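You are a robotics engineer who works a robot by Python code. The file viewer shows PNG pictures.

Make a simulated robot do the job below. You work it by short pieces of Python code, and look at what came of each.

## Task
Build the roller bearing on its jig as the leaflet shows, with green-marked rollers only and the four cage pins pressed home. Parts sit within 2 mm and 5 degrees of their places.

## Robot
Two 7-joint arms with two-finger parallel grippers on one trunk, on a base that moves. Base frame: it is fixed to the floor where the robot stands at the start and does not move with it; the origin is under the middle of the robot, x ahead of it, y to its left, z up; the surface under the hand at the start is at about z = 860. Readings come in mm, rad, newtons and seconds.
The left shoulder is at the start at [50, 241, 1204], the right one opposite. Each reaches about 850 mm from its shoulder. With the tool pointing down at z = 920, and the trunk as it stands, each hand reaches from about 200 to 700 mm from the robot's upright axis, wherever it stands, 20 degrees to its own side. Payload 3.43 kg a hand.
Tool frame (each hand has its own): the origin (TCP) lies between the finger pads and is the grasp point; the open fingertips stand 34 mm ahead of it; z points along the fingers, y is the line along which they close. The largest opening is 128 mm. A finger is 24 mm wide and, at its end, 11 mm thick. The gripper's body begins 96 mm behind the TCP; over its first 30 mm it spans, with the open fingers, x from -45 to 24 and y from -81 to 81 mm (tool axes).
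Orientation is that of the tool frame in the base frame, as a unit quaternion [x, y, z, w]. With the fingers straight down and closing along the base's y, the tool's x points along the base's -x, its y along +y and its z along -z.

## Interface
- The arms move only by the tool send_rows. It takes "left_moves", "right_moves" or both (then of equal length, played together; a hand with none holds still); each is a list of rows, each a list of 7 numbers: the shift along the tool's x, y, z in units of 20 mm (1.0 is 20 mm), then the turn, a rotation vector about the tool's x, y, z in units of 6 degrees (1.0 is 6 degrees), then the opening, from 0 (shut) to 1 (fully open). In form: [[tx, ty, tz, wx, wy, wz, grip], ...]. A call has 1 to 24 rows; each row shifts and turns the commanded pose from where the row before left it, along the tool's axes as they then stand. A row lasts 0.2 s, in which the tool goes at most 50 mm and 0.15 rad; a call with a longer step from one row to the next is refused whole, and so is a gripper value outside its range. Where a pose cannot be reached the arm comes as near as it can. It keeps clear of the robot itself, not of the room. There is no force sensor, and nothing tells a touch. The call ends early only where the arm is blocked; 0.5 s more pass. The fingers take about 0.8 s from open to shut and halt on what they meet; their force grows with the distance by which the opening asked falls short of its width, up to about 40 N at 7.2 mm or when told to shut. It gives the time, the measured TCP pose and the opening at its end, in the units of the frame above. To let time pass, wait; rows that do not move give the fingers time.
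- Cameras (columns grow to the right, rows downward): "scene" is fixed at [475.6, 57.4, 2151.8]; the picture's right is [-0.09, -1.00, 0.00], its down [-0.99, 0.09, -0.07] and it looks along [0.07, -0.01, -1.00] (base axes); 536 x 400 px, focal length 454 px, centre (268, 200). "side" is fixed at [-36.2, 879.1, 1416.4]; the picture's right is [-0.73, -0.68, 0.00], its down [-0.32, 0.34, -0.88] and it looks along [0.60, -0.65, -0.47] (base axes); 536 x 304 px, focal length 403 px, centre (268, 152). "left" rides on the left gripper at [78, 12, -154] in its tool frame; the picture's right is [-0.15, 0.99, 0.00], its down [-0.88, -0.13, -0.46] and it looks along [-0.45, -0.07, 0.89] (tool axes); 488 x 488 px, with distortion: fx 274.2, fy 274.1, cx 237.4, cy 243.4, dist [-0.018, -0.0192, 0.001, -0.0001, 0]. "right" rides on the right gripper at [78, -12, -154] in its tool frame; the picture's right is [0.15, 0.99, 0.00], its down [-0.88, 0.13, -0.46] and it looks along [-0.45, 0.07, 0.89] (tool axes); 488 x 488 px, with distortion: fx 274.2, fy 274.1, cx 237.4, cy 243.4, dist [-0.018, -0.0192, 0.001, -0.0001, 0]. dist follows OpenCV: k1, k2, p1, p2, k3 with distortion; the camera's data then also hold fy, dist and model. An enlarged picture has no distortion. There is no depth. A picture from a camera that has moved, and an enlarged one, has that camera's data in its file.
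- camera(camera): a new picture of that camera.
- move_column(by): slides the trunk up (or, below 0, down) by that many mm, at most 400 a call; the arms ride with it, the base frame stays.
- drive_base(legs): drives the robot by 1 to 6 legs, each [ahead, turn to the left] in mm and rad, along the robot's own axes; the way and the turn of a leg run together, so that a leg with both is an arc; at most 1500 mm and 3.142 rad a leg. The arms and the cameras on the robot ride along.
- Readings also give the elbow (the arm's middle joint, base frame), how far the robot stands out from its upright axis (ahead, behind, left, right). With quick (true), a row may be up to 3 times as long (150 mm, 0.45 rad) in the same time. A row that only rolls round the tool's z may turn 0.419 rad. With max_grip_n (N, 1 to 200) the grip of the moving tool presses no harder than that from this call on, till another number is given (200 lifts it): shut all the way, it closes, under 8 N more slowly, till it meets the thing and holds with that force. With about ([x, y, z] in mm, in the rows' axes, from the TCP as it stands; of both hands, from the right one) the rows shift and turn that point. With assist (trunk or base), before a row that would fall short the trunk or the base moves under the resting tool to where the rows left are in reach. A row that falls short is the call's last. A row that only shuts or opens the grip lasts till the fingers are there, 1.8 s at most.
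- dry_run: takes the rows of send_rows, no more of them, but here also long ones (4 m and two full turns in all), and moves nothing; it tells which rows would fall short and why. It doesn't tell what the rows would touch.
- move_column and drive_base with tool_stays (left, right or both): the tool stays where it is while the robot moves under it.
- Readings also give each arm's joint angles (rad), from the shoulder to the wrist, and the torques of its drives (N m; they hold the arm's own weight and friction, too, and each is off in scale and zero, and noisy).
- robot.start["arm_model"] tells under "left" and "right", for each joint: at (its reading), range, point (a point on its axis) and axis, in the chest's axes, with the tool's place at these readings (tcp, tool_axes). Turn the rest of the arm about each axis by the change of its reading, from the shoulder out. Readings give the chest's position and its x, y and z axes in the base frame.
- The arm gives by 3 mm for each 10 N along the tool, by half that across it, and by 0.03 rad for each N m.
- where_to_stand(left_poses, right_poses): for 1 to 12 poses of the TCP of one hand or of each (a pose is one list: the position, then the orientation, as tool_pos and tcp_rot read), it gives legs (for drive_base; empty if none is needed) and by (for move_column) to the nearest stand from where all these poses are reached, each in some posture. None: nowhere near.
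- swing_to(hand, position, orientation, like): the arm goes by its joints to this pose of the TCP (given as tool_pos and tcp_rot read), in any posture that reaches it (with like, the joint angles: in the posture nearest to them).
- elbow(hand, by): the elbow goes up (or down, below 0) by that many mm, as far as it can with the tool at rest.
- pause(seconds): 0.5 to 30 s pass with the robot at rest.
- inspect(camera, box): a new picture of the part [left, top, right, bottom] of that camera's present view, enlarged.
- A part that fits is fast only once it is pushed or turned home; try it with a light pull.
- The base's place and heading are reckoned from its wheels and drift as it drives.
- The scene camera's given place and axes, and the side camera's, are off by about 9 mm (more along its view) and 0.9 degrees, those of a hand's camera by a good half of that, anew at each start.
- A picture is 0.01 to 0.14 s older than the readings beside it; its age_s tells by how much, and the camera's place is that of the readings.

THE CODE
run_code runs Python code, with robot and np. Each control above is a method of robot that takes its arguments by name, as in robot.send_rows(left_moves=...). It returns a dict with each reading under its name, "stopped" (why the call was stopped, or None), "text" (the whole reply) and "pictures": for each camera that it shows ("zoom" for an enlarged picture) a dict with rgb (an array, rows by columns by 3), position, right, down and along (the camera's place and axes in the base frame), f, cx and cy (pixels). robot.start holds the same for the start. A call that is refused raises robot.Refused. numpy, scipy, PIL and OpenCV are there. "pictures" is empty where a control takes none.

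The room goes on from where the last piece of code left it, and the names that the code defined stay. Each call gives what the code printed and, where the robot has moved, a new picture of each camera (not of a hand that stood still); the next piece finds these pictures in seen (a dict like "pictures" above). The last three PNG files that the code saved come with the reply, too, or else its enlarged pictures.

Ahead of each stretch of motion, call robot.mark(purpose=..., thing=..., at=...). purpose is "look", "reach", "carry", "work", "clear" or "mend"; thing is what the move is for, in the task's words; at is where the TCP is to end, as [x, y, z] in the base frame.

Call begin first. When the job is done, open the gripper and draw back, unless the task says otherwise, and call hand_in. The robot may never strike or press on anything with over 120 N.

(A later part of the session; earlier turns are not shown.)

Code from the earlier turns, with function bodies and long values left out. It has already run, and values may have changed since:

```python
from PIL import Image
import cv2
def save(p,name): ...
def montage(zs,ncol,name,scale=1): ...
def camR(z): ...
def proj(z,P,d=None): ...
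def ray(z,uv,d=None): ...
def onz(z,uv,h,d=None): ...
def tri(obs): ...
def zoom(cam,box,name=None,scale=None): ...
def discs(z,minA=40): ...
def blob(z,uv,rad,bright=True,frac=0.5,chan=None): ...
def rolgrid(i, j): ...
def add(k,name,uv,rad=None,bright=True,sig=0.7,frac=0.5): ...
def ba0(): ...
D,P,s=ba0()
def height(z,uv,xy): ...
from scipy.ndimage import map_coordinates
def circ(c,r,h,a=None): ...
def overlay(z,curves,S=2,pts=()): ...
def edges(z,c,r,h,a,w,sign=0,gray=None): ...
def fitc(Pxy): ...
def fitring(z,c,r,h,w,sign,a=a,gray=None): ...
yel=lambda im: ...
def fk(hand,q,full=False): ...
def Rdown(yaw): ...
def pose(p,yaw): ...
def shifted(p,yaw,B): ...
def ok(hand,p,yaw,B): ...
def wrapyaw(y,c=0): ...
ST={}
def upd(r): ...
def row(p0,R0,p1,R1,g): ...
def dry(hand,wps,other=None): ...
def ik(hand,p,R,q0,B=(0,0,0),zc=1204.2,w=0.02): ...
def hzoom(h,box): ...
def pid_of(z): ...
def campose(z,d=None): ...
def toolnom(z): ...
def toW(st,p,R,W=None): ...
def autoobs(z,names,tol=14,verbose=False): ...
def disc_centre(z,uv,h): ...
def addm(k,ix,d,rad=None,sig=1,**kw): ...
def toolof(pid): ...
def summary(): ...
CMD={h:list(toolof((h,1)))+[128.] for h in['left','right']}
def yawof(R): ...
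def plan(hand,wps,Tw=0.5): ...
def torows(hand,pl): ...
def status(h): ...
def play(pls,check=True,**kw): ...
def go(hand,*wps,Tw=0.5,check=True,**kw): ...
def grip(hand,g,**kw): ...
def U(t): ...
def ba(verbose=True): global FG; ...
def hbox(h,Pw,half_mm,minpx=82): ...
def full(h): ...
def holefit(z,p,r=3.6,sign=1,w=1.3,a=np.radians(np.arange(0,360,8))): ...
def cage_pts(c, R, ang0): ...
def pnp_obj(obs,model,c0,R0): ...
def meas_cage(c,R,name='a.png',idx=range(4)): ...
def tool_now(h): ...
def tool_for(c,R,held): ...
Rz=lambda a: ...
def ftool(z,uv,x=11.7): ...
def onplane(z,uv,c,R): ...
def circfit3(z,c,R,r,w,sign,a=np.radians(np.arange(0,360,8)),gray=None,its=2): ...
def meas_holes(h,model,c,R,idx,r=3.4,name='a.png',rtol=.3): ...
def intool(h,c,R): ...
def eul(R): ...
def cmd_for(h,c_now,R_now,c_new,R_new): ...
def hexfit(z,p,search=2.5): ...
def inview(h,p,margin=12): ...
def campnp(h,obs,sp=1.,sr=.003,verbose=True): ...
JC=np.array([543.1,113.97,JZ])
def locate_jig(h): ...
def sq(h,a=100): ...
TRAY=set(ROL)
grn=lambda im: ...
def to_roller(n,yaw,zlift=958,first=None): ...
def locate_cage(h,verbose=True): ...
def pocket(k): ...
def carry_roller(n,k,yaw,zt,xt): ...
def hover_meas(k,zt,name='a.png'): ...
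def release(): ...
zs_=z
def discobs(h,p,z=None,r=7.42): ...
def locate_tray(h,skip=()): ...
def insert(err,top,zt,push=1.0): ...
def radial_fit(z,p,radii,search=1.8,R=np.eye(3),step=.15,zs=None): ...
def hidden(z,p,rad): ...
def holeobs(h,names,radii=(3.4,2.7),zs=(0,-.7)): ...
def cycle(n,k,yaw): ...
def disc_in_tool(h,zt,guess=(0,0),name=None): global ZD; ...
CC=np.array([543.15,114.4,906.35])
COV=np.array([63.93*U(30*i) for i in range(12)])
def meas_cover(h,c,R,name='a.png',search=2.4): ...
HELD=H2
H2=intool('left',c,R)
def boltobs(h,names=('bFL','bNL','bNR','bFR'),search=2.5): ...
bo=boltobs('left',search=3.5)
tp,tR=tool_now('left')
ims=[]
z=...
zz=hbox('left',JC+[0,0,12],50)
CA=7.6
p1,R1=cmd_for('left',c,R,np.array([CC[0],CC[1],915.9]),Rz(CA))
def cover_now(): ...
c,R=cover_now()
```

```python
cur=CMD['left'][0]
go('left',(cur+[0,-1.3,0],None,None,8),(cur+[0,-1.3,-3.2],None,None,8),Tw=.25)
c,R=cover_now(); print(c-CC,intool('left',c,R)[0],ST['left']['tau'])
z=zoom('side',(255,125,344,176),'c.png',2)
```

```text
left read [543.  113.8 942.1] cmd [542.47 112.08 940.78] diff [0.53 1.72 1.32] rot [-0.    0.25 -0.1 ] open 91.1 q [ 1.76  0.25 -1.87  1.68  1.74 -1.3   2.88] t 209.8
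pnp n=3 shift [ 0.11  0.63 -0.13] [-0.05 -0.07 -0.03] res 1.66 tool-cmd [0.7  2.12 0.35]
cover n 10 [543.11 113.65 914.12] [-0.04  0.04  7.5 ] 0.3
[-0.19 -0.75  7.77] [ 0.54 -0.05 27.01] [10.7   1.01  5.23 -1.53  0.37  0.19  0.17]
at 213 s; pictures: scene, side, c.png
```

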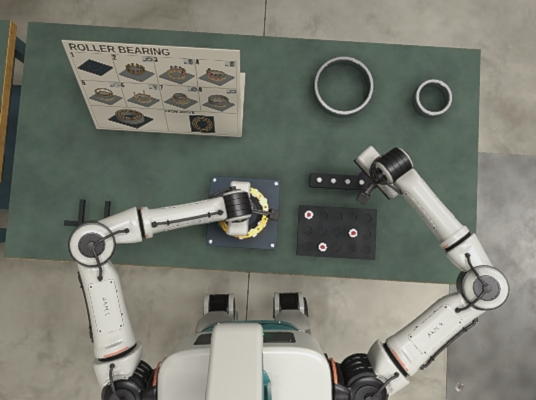

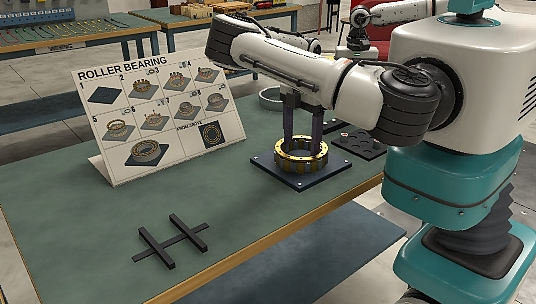

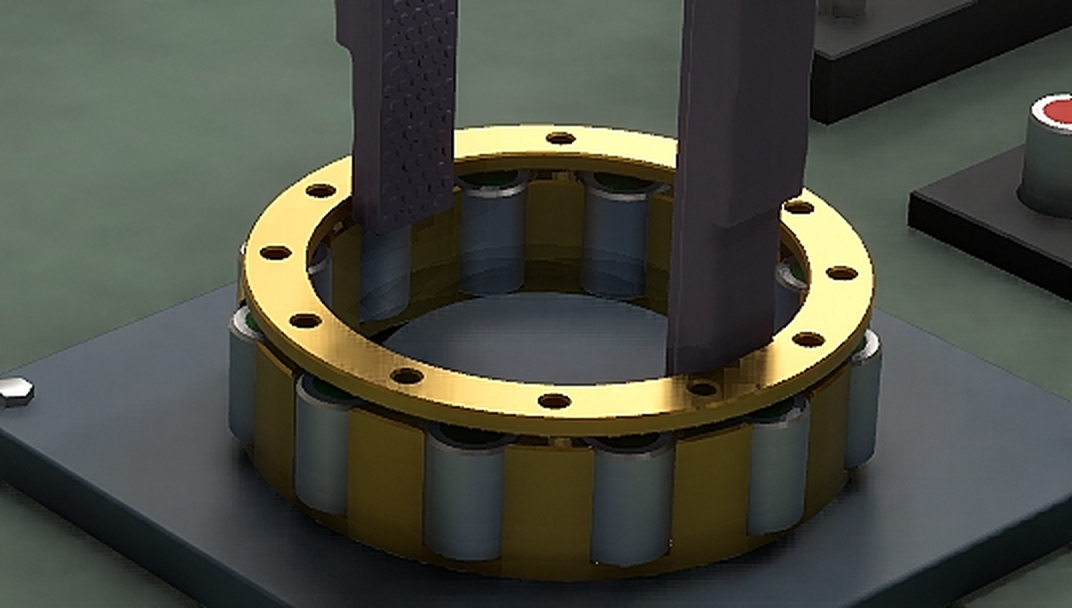

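```python
cur=CMD['left'][0]
go('left',(cur+[.1,.8,-1.8],None,None,8),Tw=.2)
c,R=cover_now(); print(c-CC,intool('left',c,R)[0],ST['left']['tau'])
z=zoom('side',(255,125,344,176),'c.png',2)
```

```text
left read [543.  113.8 942.1] cmd [542.57 112.88 938.98] diff [0.43 0.92 3.12] rot [ 0.08  0.33 -0.01] open 91.1 q [ 1.76  0.25 -1.87  1.68  1.74 -1.3   2.88] t 215.6
pnp n=3 shift [ 0.09  0.58 -0.23] [-0.04 -0.07 -0.02] res 1.38 tool-cmd [0.57 1.34 2.05]
cover n 10 [543.08 113.66 914.02] [-0.04  0.04  7.52] 0.25
[-0.22 -0.74  7.67] [ 0.56 -0.05 27.01] [ 8.76  0.13  4.23 -1.52  0.17  0.31  0.07]
at 218 s; pictures: scene, side, c.png
```

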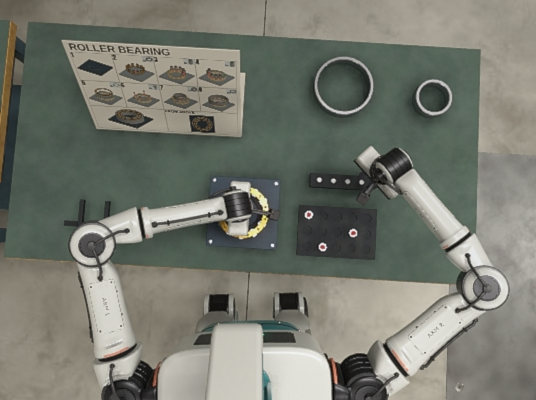

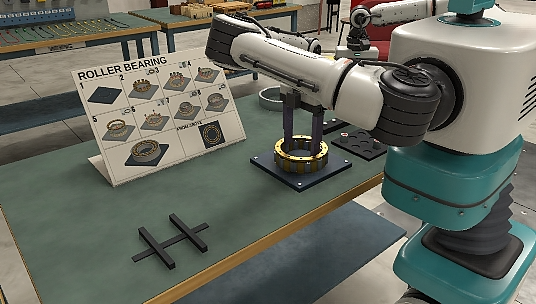

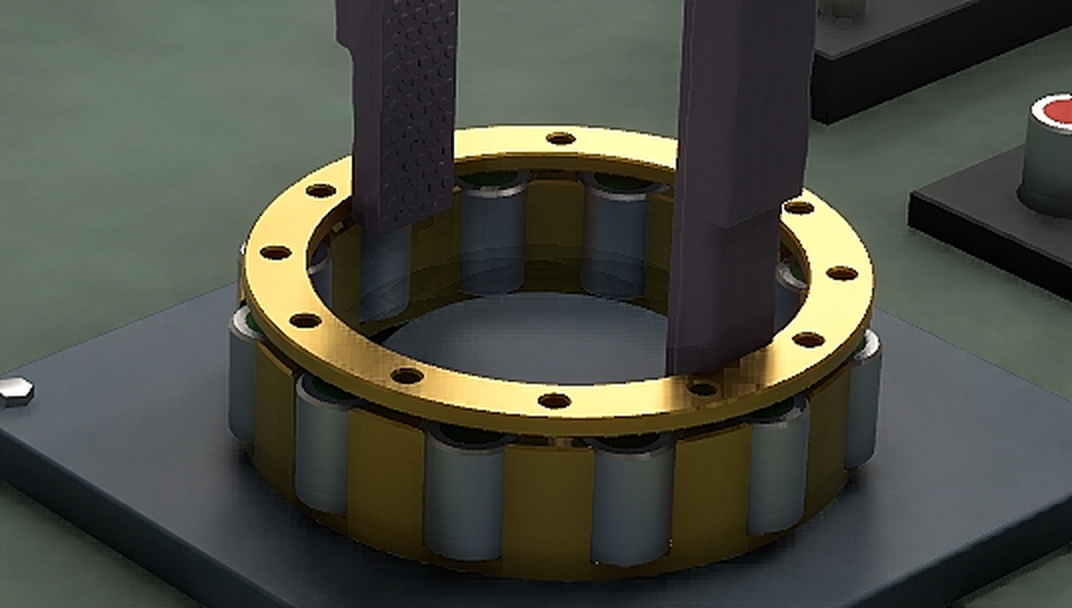

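```python
ims=[]
for i in (6,7,8,9,10,11):
    p=c+R@COV[i]; z=hbox('left',p,15); s=CC+63.94*U(CA+30*i)+[0,0,4.2]
    ims.append(overlay(z,[circ(s,1.5,s[2])[::6],circ(p,2.88,p[2]-4)[::6]],3)[500:964,500:964])
montage(ims,3,'a.png')
tp,tR=tool_now('left')
ims=[hbox('left',tp+tR@[11.7,sy*52,34],15)['rgb'] for sy in(-1,1)]
montage(ims,2,'b.png',1.4)
```

```text
at 221 s; pictures: a.png, b.png
```

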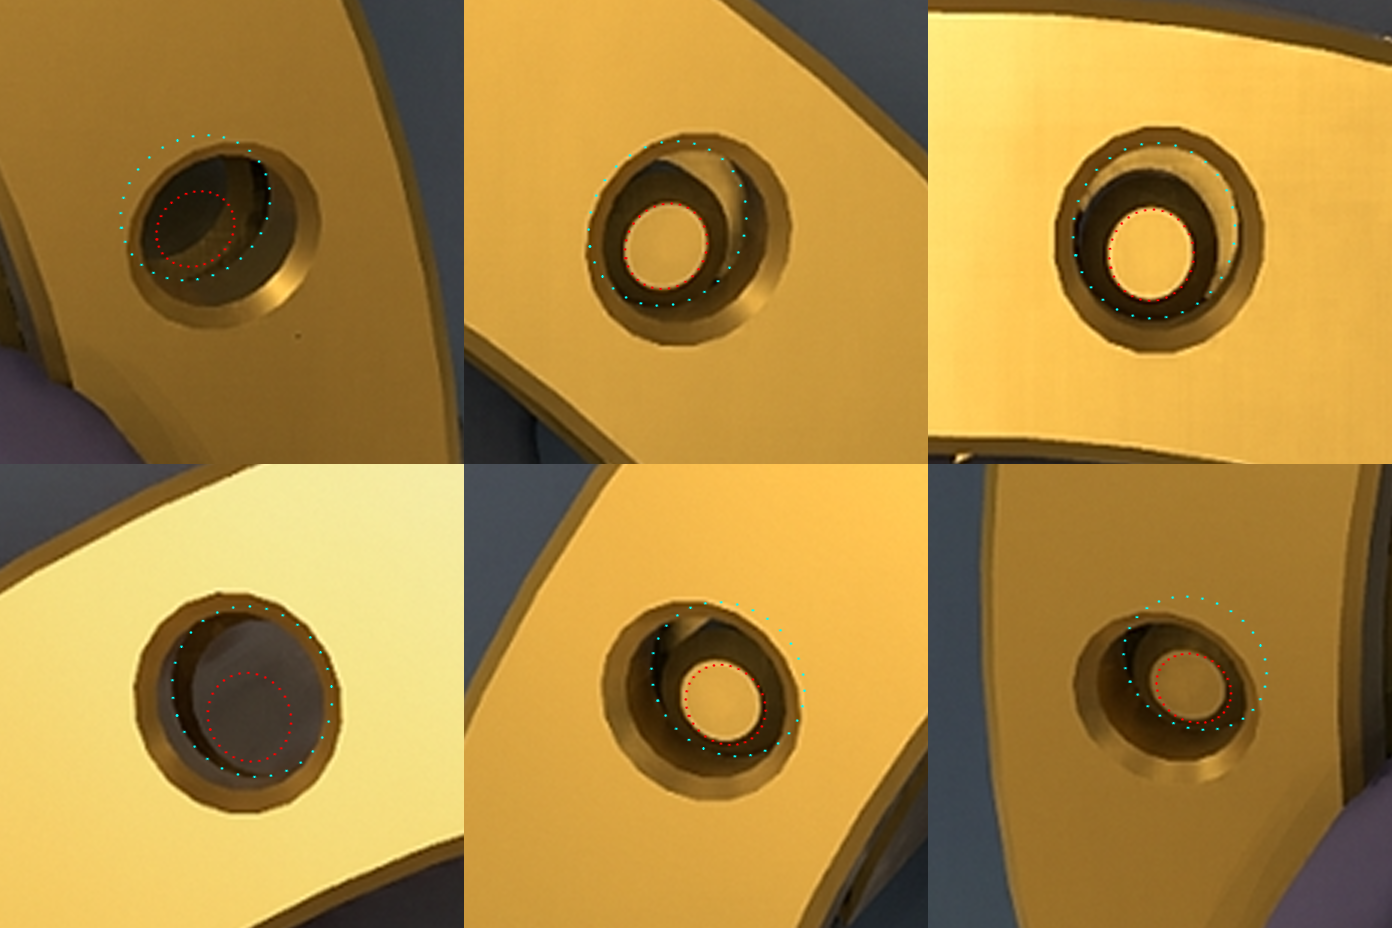

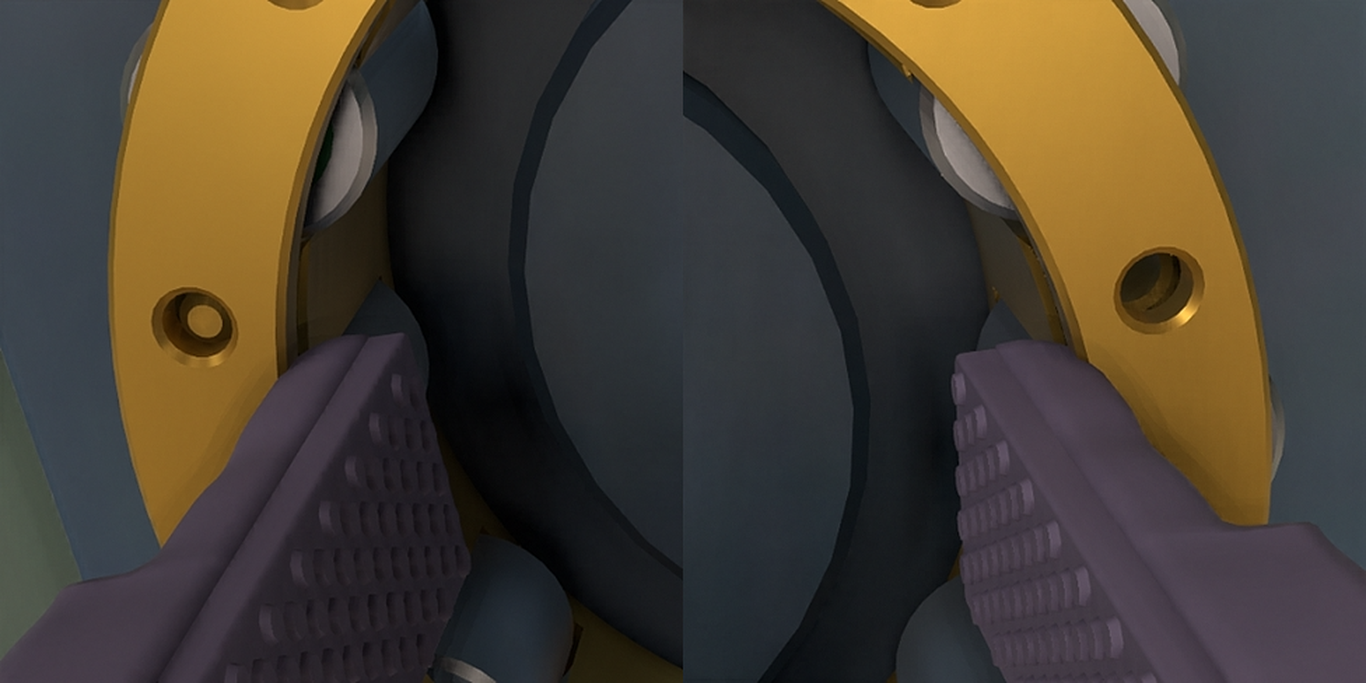

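```python
cur=CMD['left'][0]
go('left',(cur+[.3,1.0,1.7],None,None,8),(cur+[.3,1.2,-.6],None,None,8),Tw=.2)
c,R=cover_now(); print(c-CC,intool('left',c,R)[0],ST['left']['tau'])
z=zoom('side',(255,125,344,176),'c.png',2)
```

```text
left read [543.  114.1 942.2] cmd [542.87 114.08 938.38] diff [0.13 0.02 3.82] rot [-0.25  0.18  0.07] open 91.1 q [ 1.76  0.25 -1.87  1.68  1.74 -1.3   2.88] t 224.0
pnp n=3 shift [-0.23  0.57 -1.12] [-0.01 -0.03 -0.01] res 1.34 tool-cmd [0.22 0.54 2.64]
cover n 10 [543.05 113.88 914.01] [-0.35  0.03  7.65] 0.3
[-0.25 -0.52  7.66] [ 0.58 -0.05 27.01] [ 9.76  0.76  3.95 -2.75 -0.16 -0.38 -0.03]
at 227 s; pictures: scene, side, c.png
```

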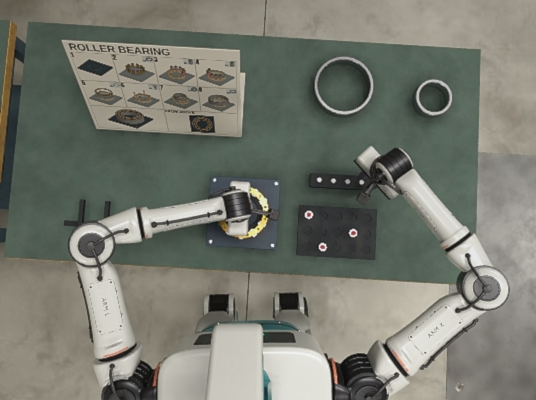

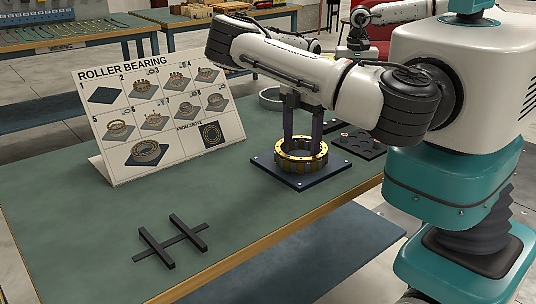

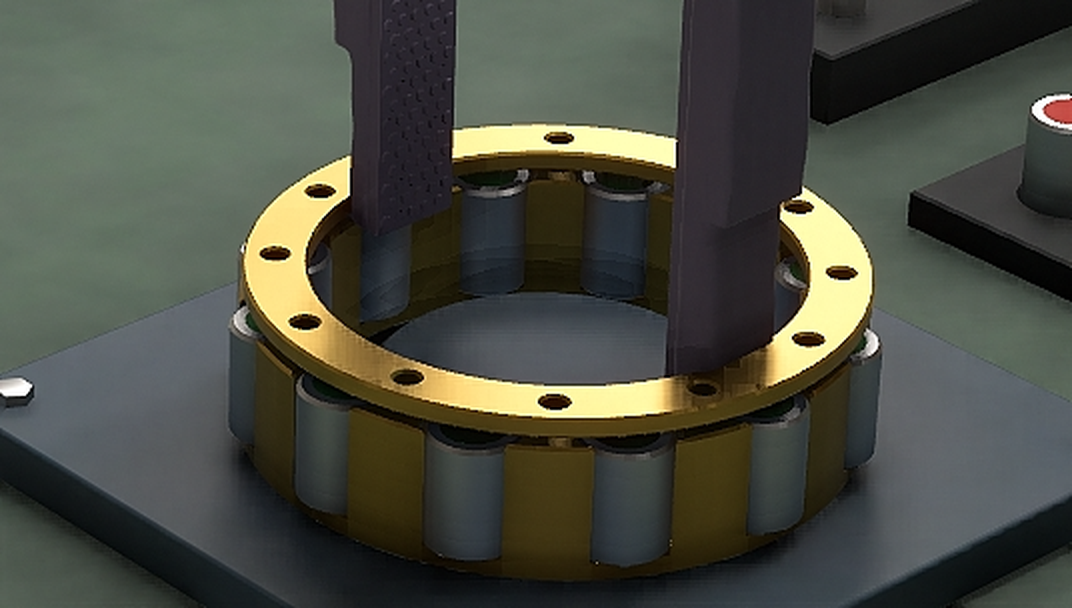

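```python
robot.mark(purpose='clear',thing='cage cover',at=list(CMD['left'][0]))
cur=CMD['left'][0]
play({'left':[(cur+[0,0,1.2],CMD['left'][1],78.)]+[(cur+[0,0,1.2],CMD['left'][1],78.)]*2})
full('left'); bo=boltobs('left',search=3.5); campnp('left',bo)
c,R=meas_cover('left',np.array([CC[0],CC[1],911.]),Rz(CA),'a.png',search=3); print(c-CC)
z=zoom('side',(255,125,344,176),'c.png',2)
```

```text
left read [542.7 115.5 939.4] cmd [542.87 114.08 939.58] diff [-0.17  1.42 -0.18] rot [-0.27 -0.14 -0.1 ] open 78.1 q [ 1.76  0.25 -1.87  1.7   1.72 -1.29  2.89] t 228.3
pnp n=2 shift [0.31 1.03 0.18] [ 0.09 -0.05 -0.07] res 0.12 tool-cmd [-0.05  1.68  0.03]
cover n 10 [543.74 114.31 911.79] [0.07 0.05 7.62] 0.86
[ 0.44 -0.09  5.44]
at 228 s; pictures: scene, left, side, a.png, c.png
```

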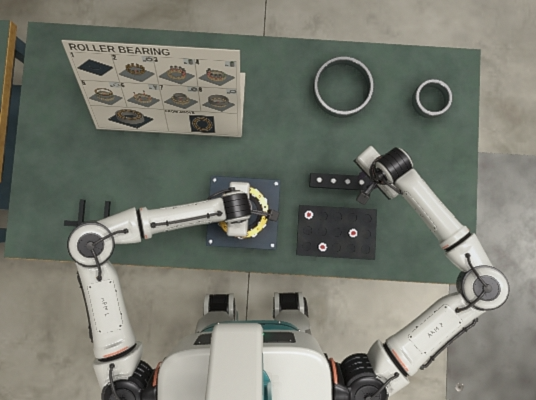

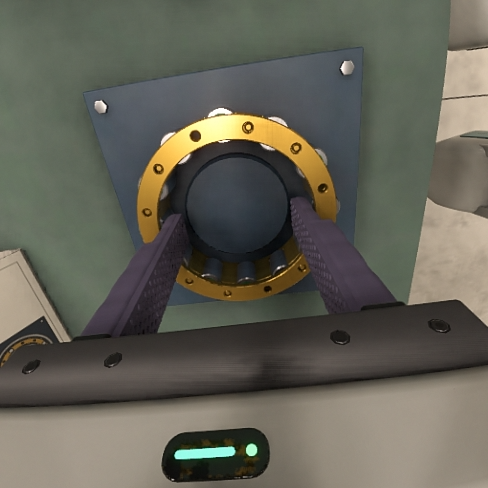

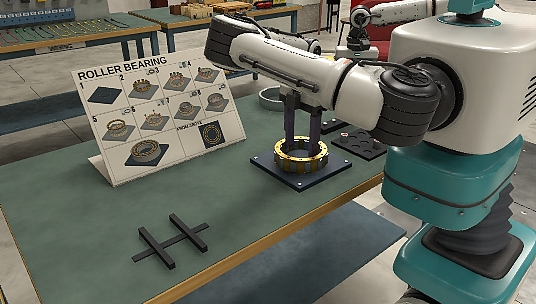

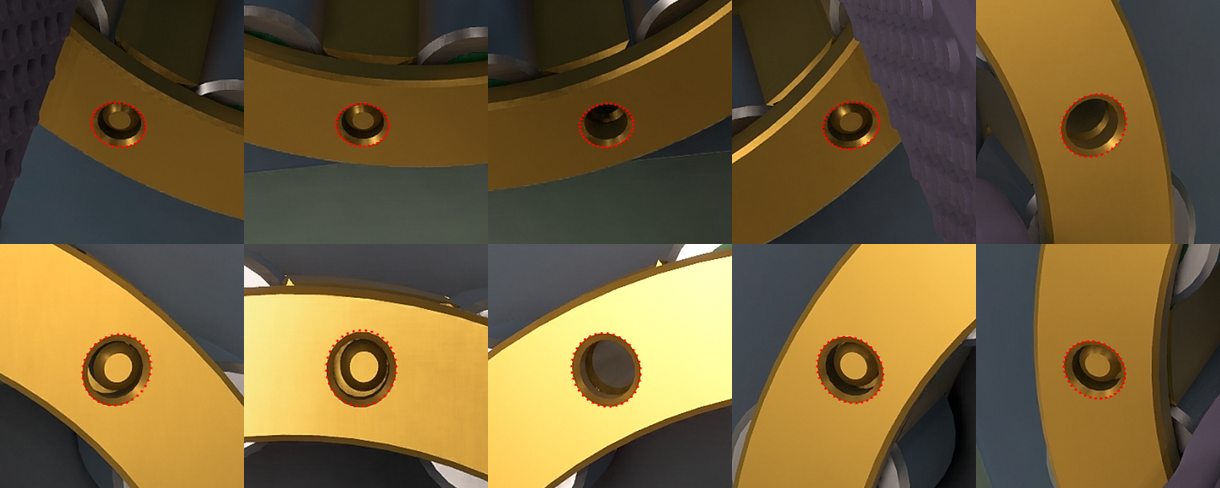

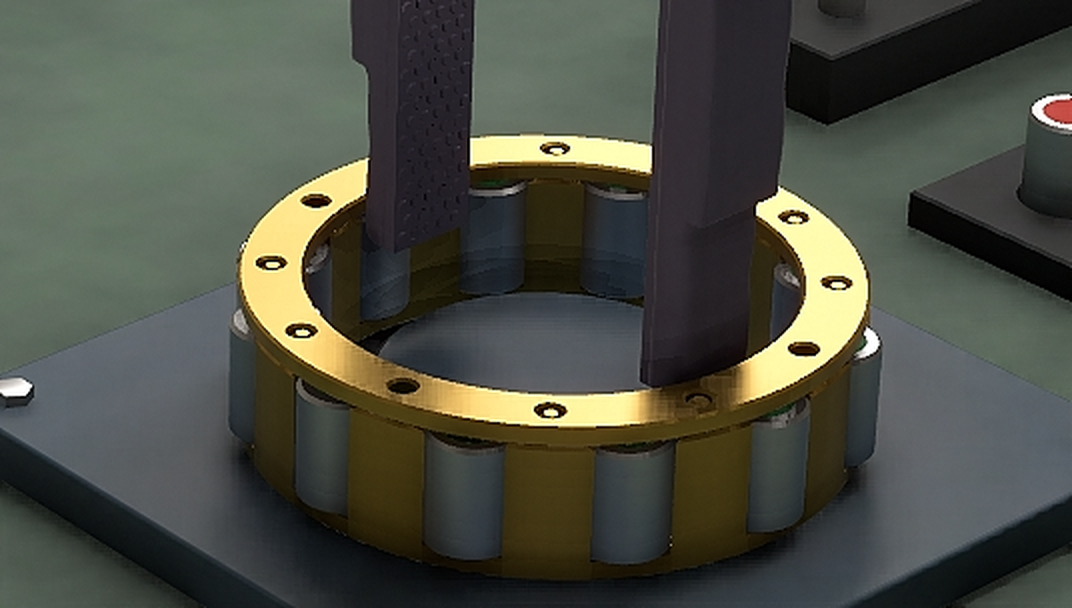

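```python
PINZ=P['pin3'][2]; PG=27.6
def pinobs(h,names):
    out=[]
    for n in names:
        if not inview(h,P[n]): continue
        z=hbox(h,P[n],15)
        if n!=CURPIN and hidden(z,P[n],7): continue
        q,s=radial_fit(z,P[n],[5.7,6.5],search=2.5,zs=[0,-.8],step=.2)
        if s>3: out.append((z,n,proj(z,q)[0],1.0))
    return out
cur=CMD['left'][0]; p3=P['pin3']
pll=plan('left',[(cur+[0,0,45],None,70,100),([545,420,1030],0,40,200)],.5)
plr=plan('right',[([p3[0],p3[1],PINZ+PG+15],None,22,60),([p3[0],p3[1],PINZ+PG+.5],None,None,30)],.4)
robot.mark(purpose='reach',thing='cage pin',at=[p3[0],p3[1],PINZ+PG])
play({'left':pll,'right':plr})
CURPIN='pin3'; PINS=['pin0','pin1','pin2','pin3']
full('right'); ob=pinobs('right',PINS)
for n in TRAY:
    if inview('right',P[n],20):
        o=discobs('right',P[n])
        if o: ob.append((o[0],n,o[1],3.))
campnp('right',ob); tp,tR=tool_now('right'); print('pin in tool',tR.T@(p3-tp),[o[1] for o in ob])
montage([overlay(o[0],[circ(onz(o[0],o[2],PINZ)[0],5.7,PINZ)[::5]],1) for o in ob if o[1][0]=='p'],4,'a.png',.8)
zsd=zoom('side',(255,125,344,176),'c.png',2); zsc=zoom('scene',(200,180,289,247),'b.png',2)
```

```text
left read [ 545.3  423.2 1028.5] cmd [ 545.  420. 1030.] diff [ 0.3  3.2 -1.5] rot [0.23 0.11 0.  ] open 45.1 q [ 1.89  1.17 -1.74  1.96  1.73 -1.64  0.83] t 232.1
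right read [ 603.  -227.5  916.2] cmd [ 602.57 -227.26  915.81] diff [ 0.43 -0.24  0.39] rot [ 0.26  0.26 -0.28] open 22.2 q [ 1.76  0.9  -2.    1.55 -1.44  1.3  -1.66] t 232.1
pnp n=4 shift [-0.28 -0.85 -0.28] [-0.04  0.03 -0.01] res 0.32 tool-cmd [ 0.59 -0.7  -0.01]
pin in tool [ 0.81  0.01 28.1 ] ['pin0', 'pin1', 'pin2', 'pin3']
at 232 s; pictures: scene, right, left, side, a.png, c.png, b.png
```

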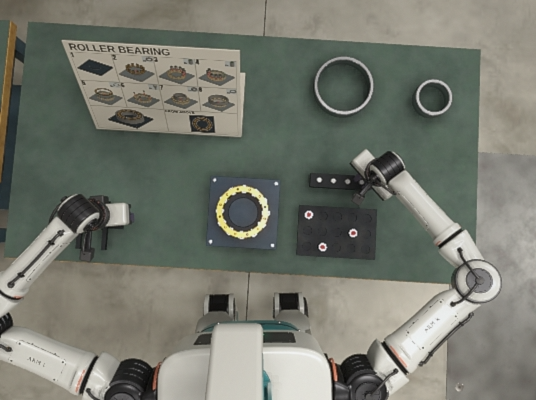

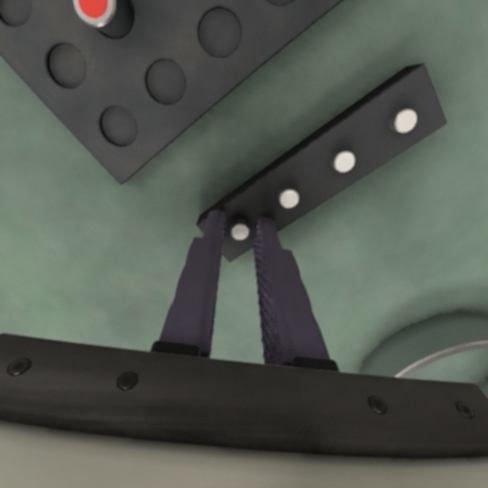

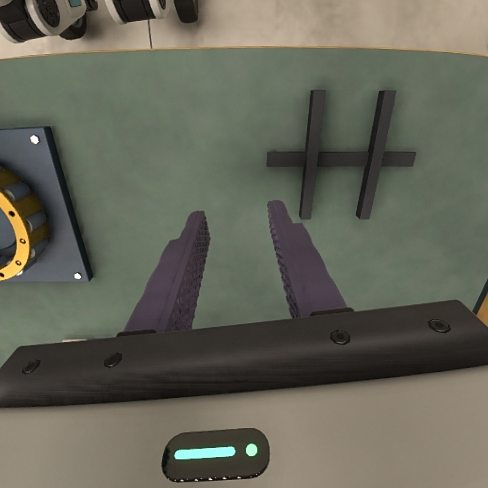

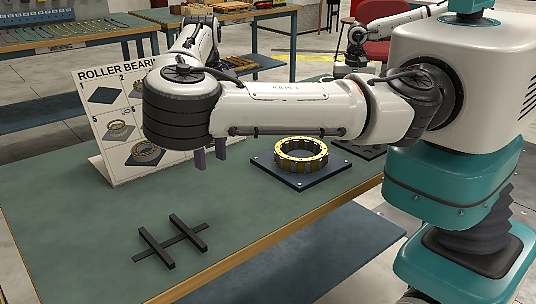

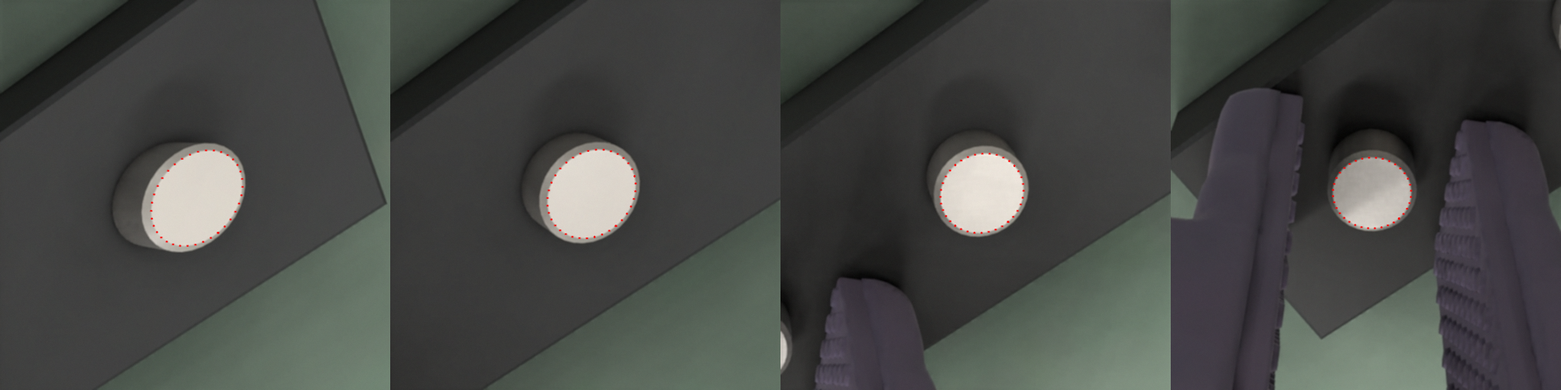

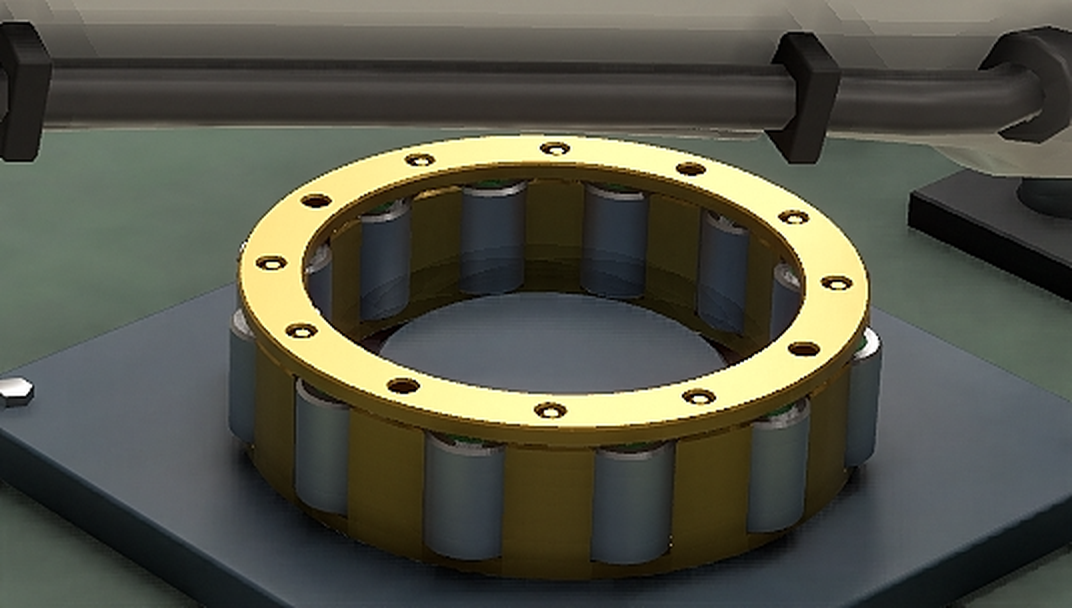

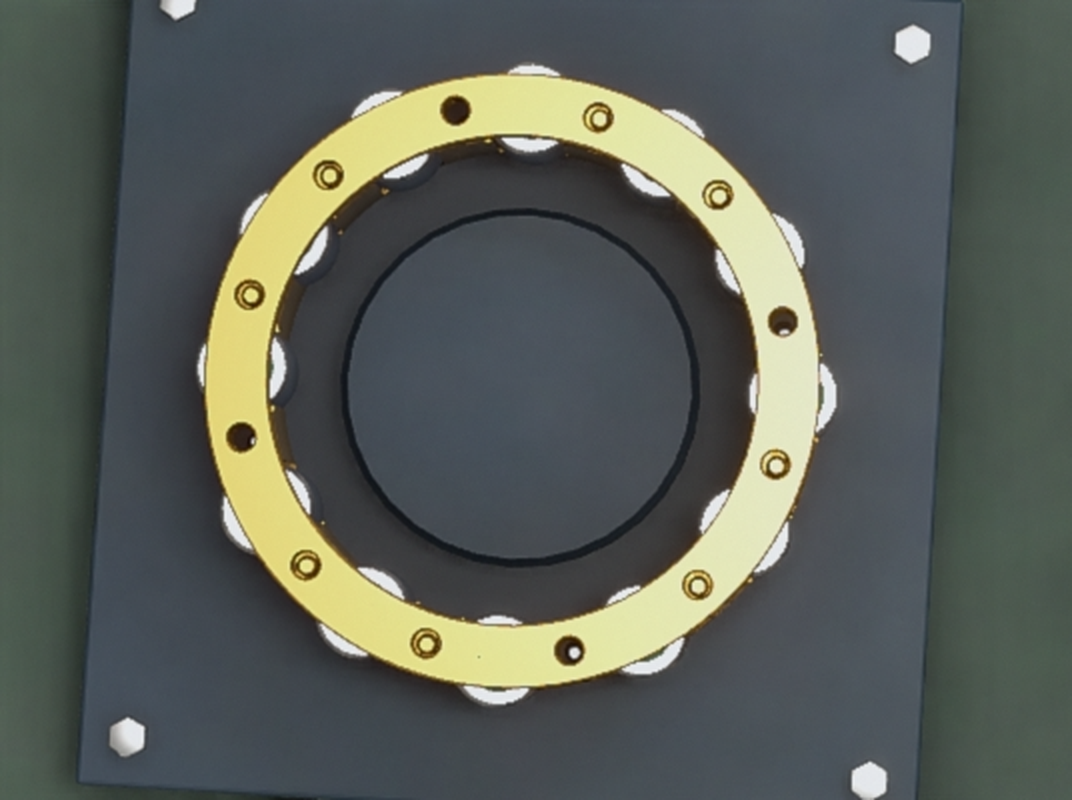

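```python
def cover_fixed(zsd,zsc,c0):
    obs=[]
    for i in range(12):
        p=c0+Rz(CA)@COV[i]
        for z in (zsd,zsc):
            q,s=radial_fit(z,p,[3.6],search=1.5); obs.append((z,i,proj(z,q)[0]))
    return pnp_obj(obs,COV,c0,Rz(CA))
c,R,e=cover_fixed(zsd,zsc,np.array([543.6,114.3,911.1])); print(c,eul(R),e)
VC=c.copy(); VA=eul(R)[2]
for i in range(12): P['w%d'%i]=VC+63.93*U(VA+30*i)
WN=['w%d'%i for i in range(12)]
def locate_cover(h,skip=()):
    full(h); ob=holeobs(h,[n for n in WN if n not in skip],radii=(3.68,2.88),zs=(0,-.8)); bo=boltobs(h)
    campnp(h,ob+[(o[0],o[1],o[2],2.) for o in bo]); return ob,bo
def pin_in_tool(zt,xy=(0,0)):
    global ZD
    tp,tR=tool_now('right'); p=tp+tR@[xy[0],xy[1],zt]; ZD=hbox('right',p,15); Rp=tR@np.diag([1,-1,-1])
    q,s=radial_fit(ZD,p,[5.7,6.5],search=2.5,zs=[0,-.8],R=Rp,step=.2); return tR.T@(q-tp),s
PL=26.  # assumed head+shank length
def hole(i): return (P['w%d'%(3*i)]+np.r_[P['k%d'%i][:2],VC[2]])/2
def carry_pin(i,yaw,t):
    grip('right',0)
    q=hole(i)-Rdown(yaw)@[t[0],0,0]; cur=CMD['right'][0]; zh=VC[2]+5+PL+t[2]
    robot.mark(purpose='carry',thing='cage pin',at=[q[0],q[1],VC[2]+9+t[2]])
    go('right',(cur+[0,0,20],None,None,50),([cur[0],cur[1],zh+20],None,None,140),([q[0],q[1],zh+18],yaw,None,220),([q[0],q[1],zh],None,None,45),Tw=.45)
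t=tR.T@(p3-tp)
carry_pin(1,-52.8,t)
ob,bo=locate_cover('right'); t2,s=pin_in_tool(t[2],t[:2]); tp,tR=tool_now('right'); top=tp+tR@t2; print(t2,s,'top',top,'hole',hole(1),len(ob),len(bo),np.degrees(tR[:2,2]))
Image.fromarray(overlay(ZD,[circ(top,5.7,top[2])[::5],circ(top,6.5,top[2]-9)[::5],circ(top,2.4,top[2]-24)[::8],circ(hole(1),3.68,VC[2])[::5]],2)).save('a.png')
z=zoom('side',(255,125,344,176),'c.png',2)
```

```text
[543.5  114.58 911.6 ] [-0.02  0.03  7.77] 0.37580632208890563
right read [ 603.  -227.5  916.1] cmd [ 602.57 -227.26  915.81] diff [ 0.43 -0.24  0.29] rot [0.26 0.26 0.18] open 11.2 q [ 1.76  0.9  -2.    1.55 -1.44  1.3  -1.67] t 232.9
right read [535.7 177.8 970.3] cmd [535.34 177.21 970.7 ] diff [ 0.36  0.59 -0.4 ] rot [0.26 0.26 0.18] open 11.2 q [ 1.82 -0.04 -1.83  1.45 -1.28  1.33 -0.86] t 237.0
pnp n=10 shift [-0.07 -0.2  -0.54] [0.03 0.08 0.07] res 0.67 tool-cmd [ 0.5   0.18 -0.83]
[ 0.81  0.03 28.1 ] 3.6326997866834665 top [535.23 178.15 941.78] hole [534.85 177.85 911.6 ] 7 3 [-0.29  0.19]
at 237 s; pictures: scene, right, left, side, a.png, c.png
```

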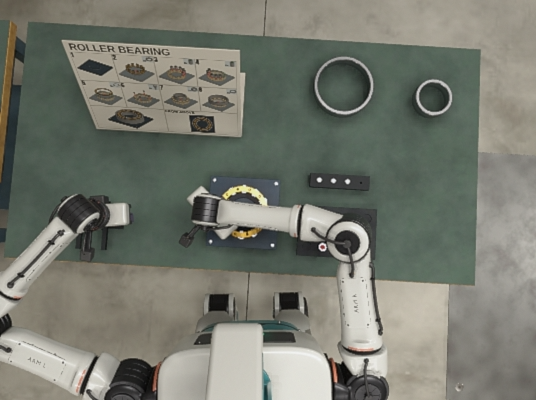

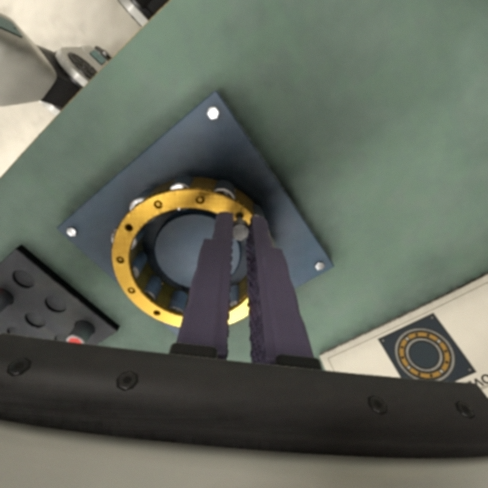

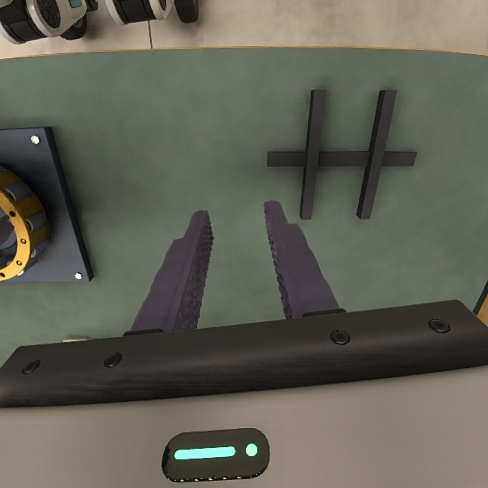

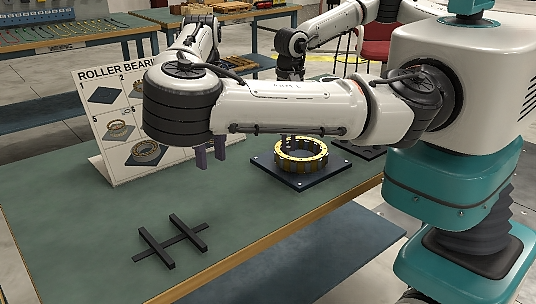

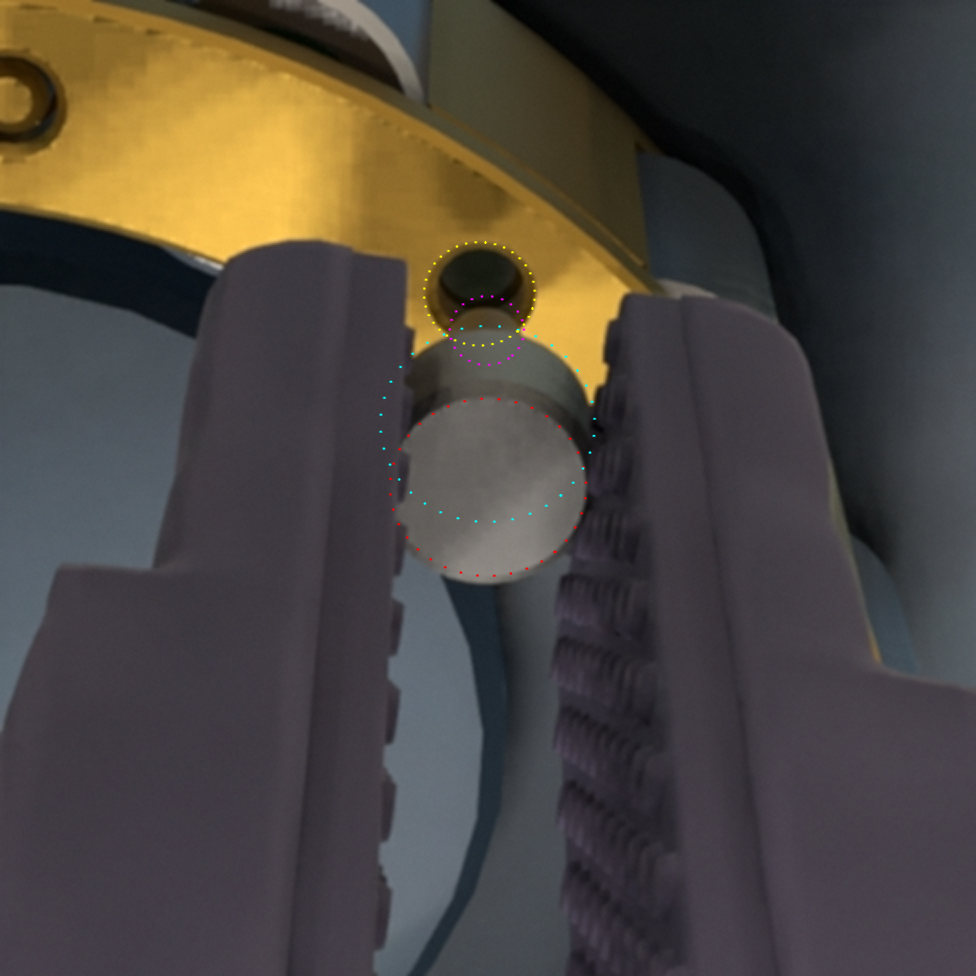

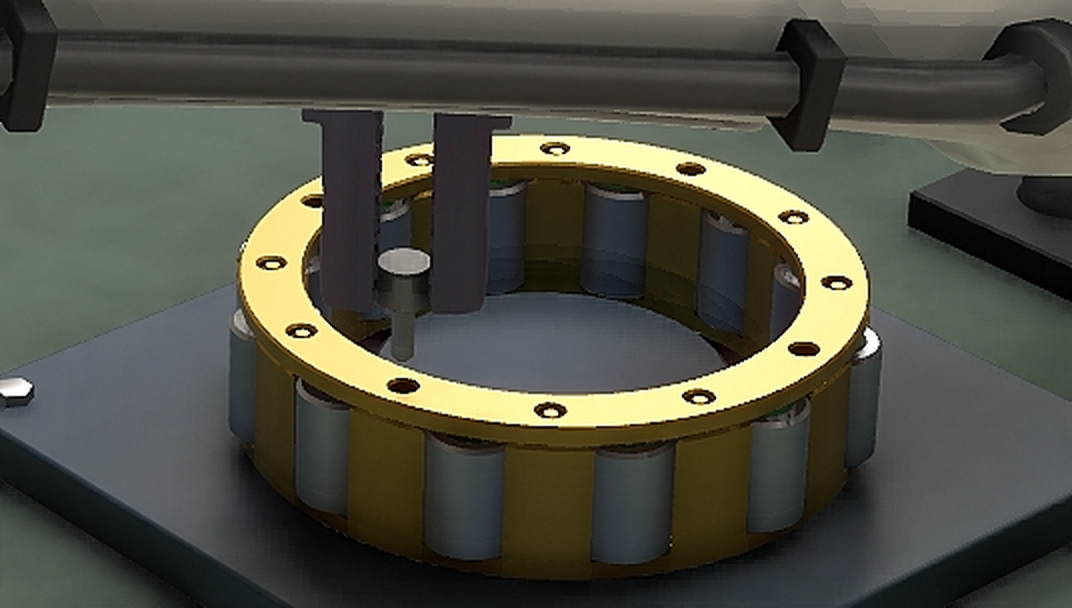

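```python
PL=23.
def pin_state(i,t,skip=()):
    ob,bo=locate_cover('right',skip); t2,s=pin_in_tool(t[2],t[:2]); tp,tR=tool_now('right'); top=tp+tR@t2; tip=top+tR[:,2]*PL
    print('pin in tool',t2,round(s,1),'top above cover %.2f'%(top[2]-VC[2]),'tip err',(hole(i)-tip)[:2],'tau',ST['right']['tau']); return top,tip,t2
tip=top+tR[:,2]*PL; e=(hole(1)-tip)[:2]; cur=CMD['right'][0]
go('right',([*(cur[:2]+e),cur[2]-4],None,None,15),([*(cur[:2]+e),cur[2]-14],None,None,15),Tw=.3)
top,tip,t2=pin_state(1,t)
z=zoom('side',(255,125,344,176),'c.png',2)
```

```text
right read [535.5 176.1 958.4] cmd [535.08 176.83 956.7 ] diff [ 0.42 -0.73  1.7 ] rot [0.31 0.1  0.18] open 11.2 q [ 1.8  -0.04 -1.85  1.45 -1.3   1.32 -0.85] t 238.7
pnp n=9 shift [-0.04  0.04  0.71] [0.05 0.11 0.  ] res 0.67 tool-cmd [0.45 0.17 1.95]
pin in tool [ 0.6  -0.11 28.1 ] 3.9 top above cover 18.95 tip err [-0.02  0.24] tau [12.48  0.61  4.47 -1.77 -0.26 -0.17 -0.01]
at 239 s; pictures: scene, right, side, c.png
```

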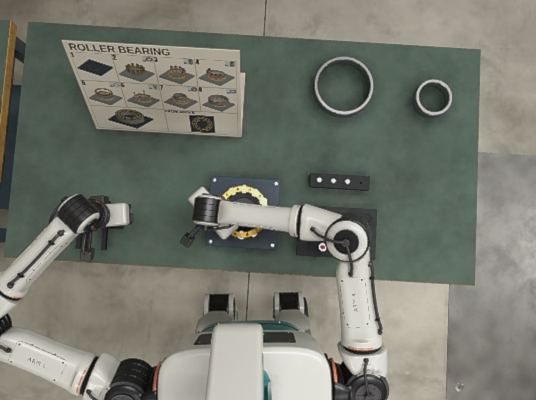

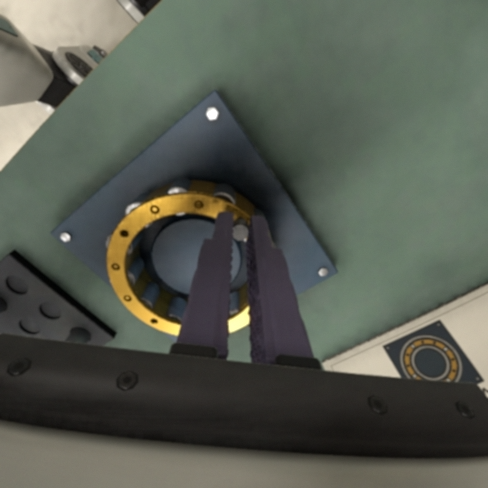

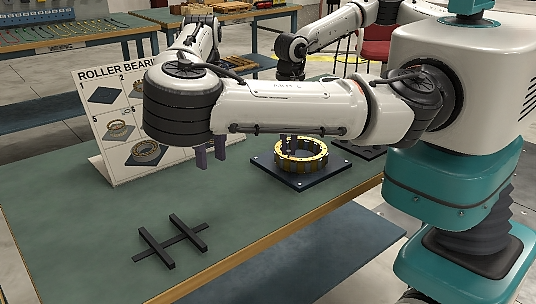

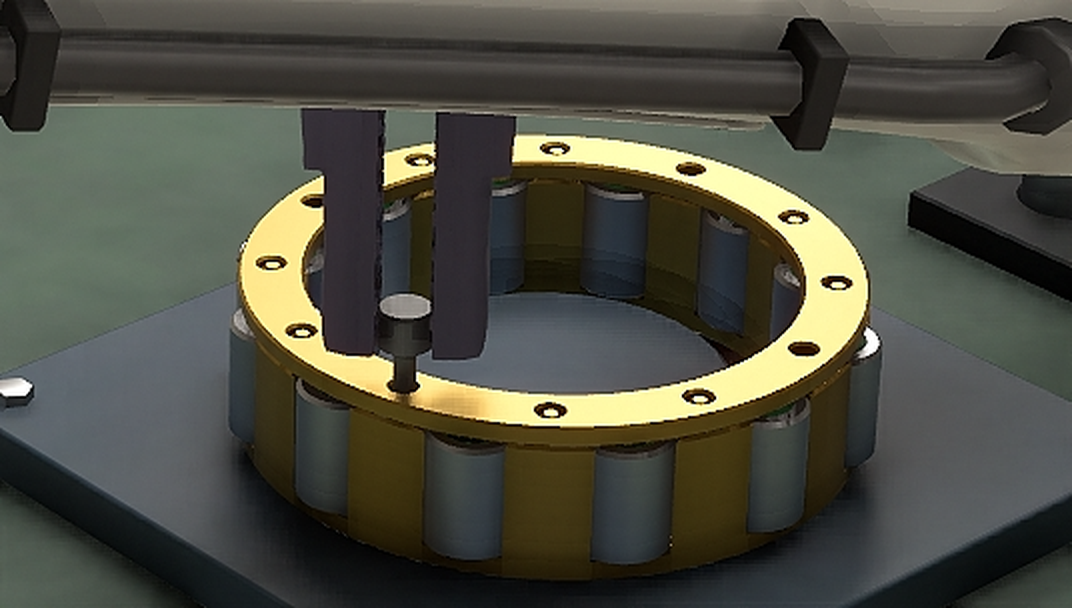

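```python
cur=CMD['right'][0]
go('right',(cur-[0,0,8],None,None,12),Tw=.3)
top,tip,t2=pin_state(1,t)
z=zoom('side',(255,125,344,176),'c.png',2)
```

```text
right read [535.1 175.9 952.1] cmd [535.08 176.83 948.7 ] diff [ 0.02 -0.93  3.4 ] rot [0.26 0.26 0.18] open 11.1 q [ 1.78 -0.04 -1.86  1.45 -1.31  1.31 -0.85] t 240.0
pnp n=9 shift [ 0.26  0.6  -0.18] [0.07 0.03 0.01] res 0.85 tool-cmd [0.46 0.16 3.58]
pin in tool [ 0.21  0.09 28.1 ] 4.3 top above cover 12.58 tip err [-0.29  0.45] tau [10.27  0.18  3.1  -1.66 -0.64 -0.62 -0.03]
at 240 s; pictures: scene, right, side, c.png
```

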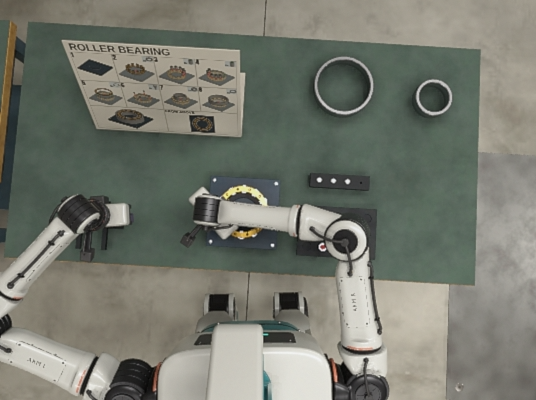

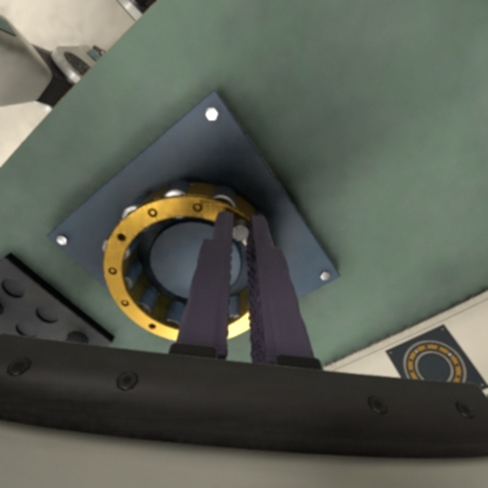

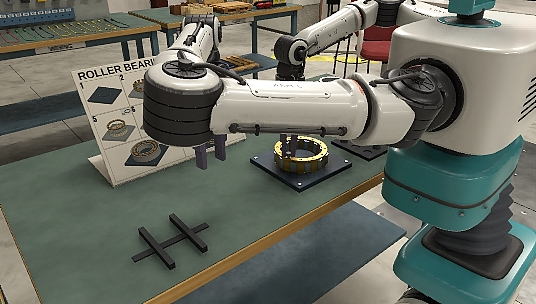

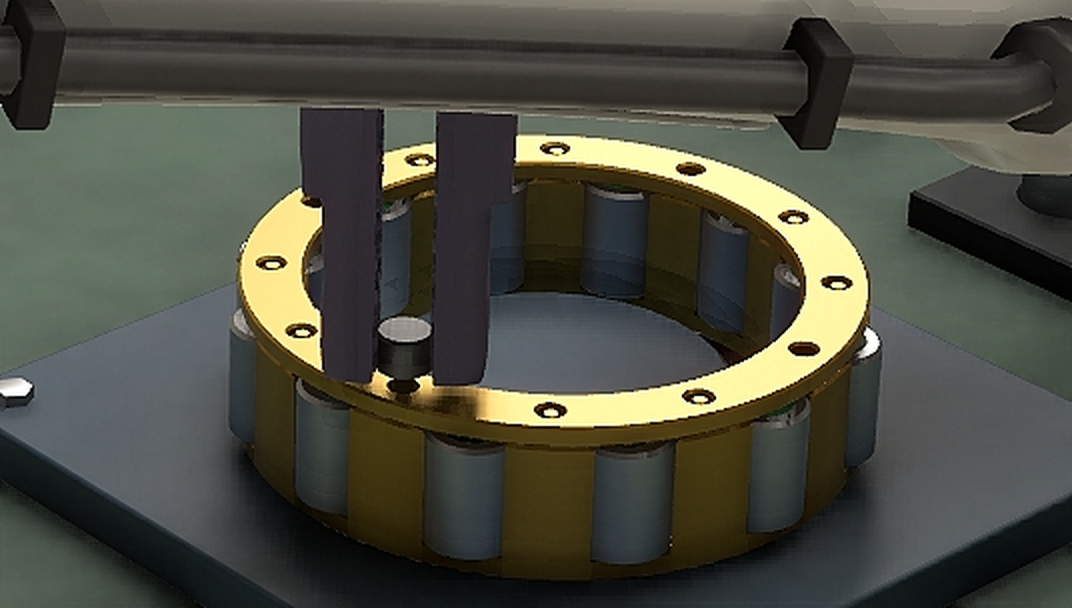

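```python
robot.mark(purpose='work',thing='cage pin',at=[*hole(1)[:2],VC[2]+9+27])
def pin_side(i,name='c.png'):
    z=zoom('side',(255,125,344,176),name,2); hs=np.arange(7,20,.1); g=cv2.GaussianBlur(z['rgb'].astype(float).min(2),(0,0),.6); a=np.radians(np.arange(0,360,10)); S=[]
    for h in hs:
        f=lambda r:map_coordinates(g,(proj(z,circ(hole(i),r,VC[2]+h,a))-.5).T[::-1],order=1)
        S.append(np.clip(f(5.0)-f(7.2),-50,50).mean())
    S=np.array(S); w=np.clip(S-S.max()*.9,0,None); return round(float((hs*w).sum()/w.sum()),2)
print('side',pin_side(1))
cur=CMD['right'][0]
go('right',(cur-[0,0,8],None,None,10),Tw=.3)
top,tip,t2=pin_state(1,t); print('side',pin_side(1))
```

```text
side 13.8
right read [535.4 176.4 947.4] cmd [535.08 176.83 940.7 ] diff [ 0.32 -0.43  6.7 ] rot [0.36 0.21 0.23] open 11.1 q [ 1.78 -0.04 -1.86  1.45 -1.32  1.3  -0.85] t 241.3
pnp n=9 shift [ 0.19 -0.21  0.58] [-0.03 -0.05  0.01] res 0.73 tool-cmd [ 0.28 -0.01  6.66]
pin in tool [ 0.22  0.11 28.1 ] 4.2 top above cover 7.66 tip err [-0.3   0.45] tau [ 8.69  0.38  1.24 -1.66 -0.67 -0.14 -0.09]
side 9.01
at 241 s; pictures: scene, right, side, c.png
```

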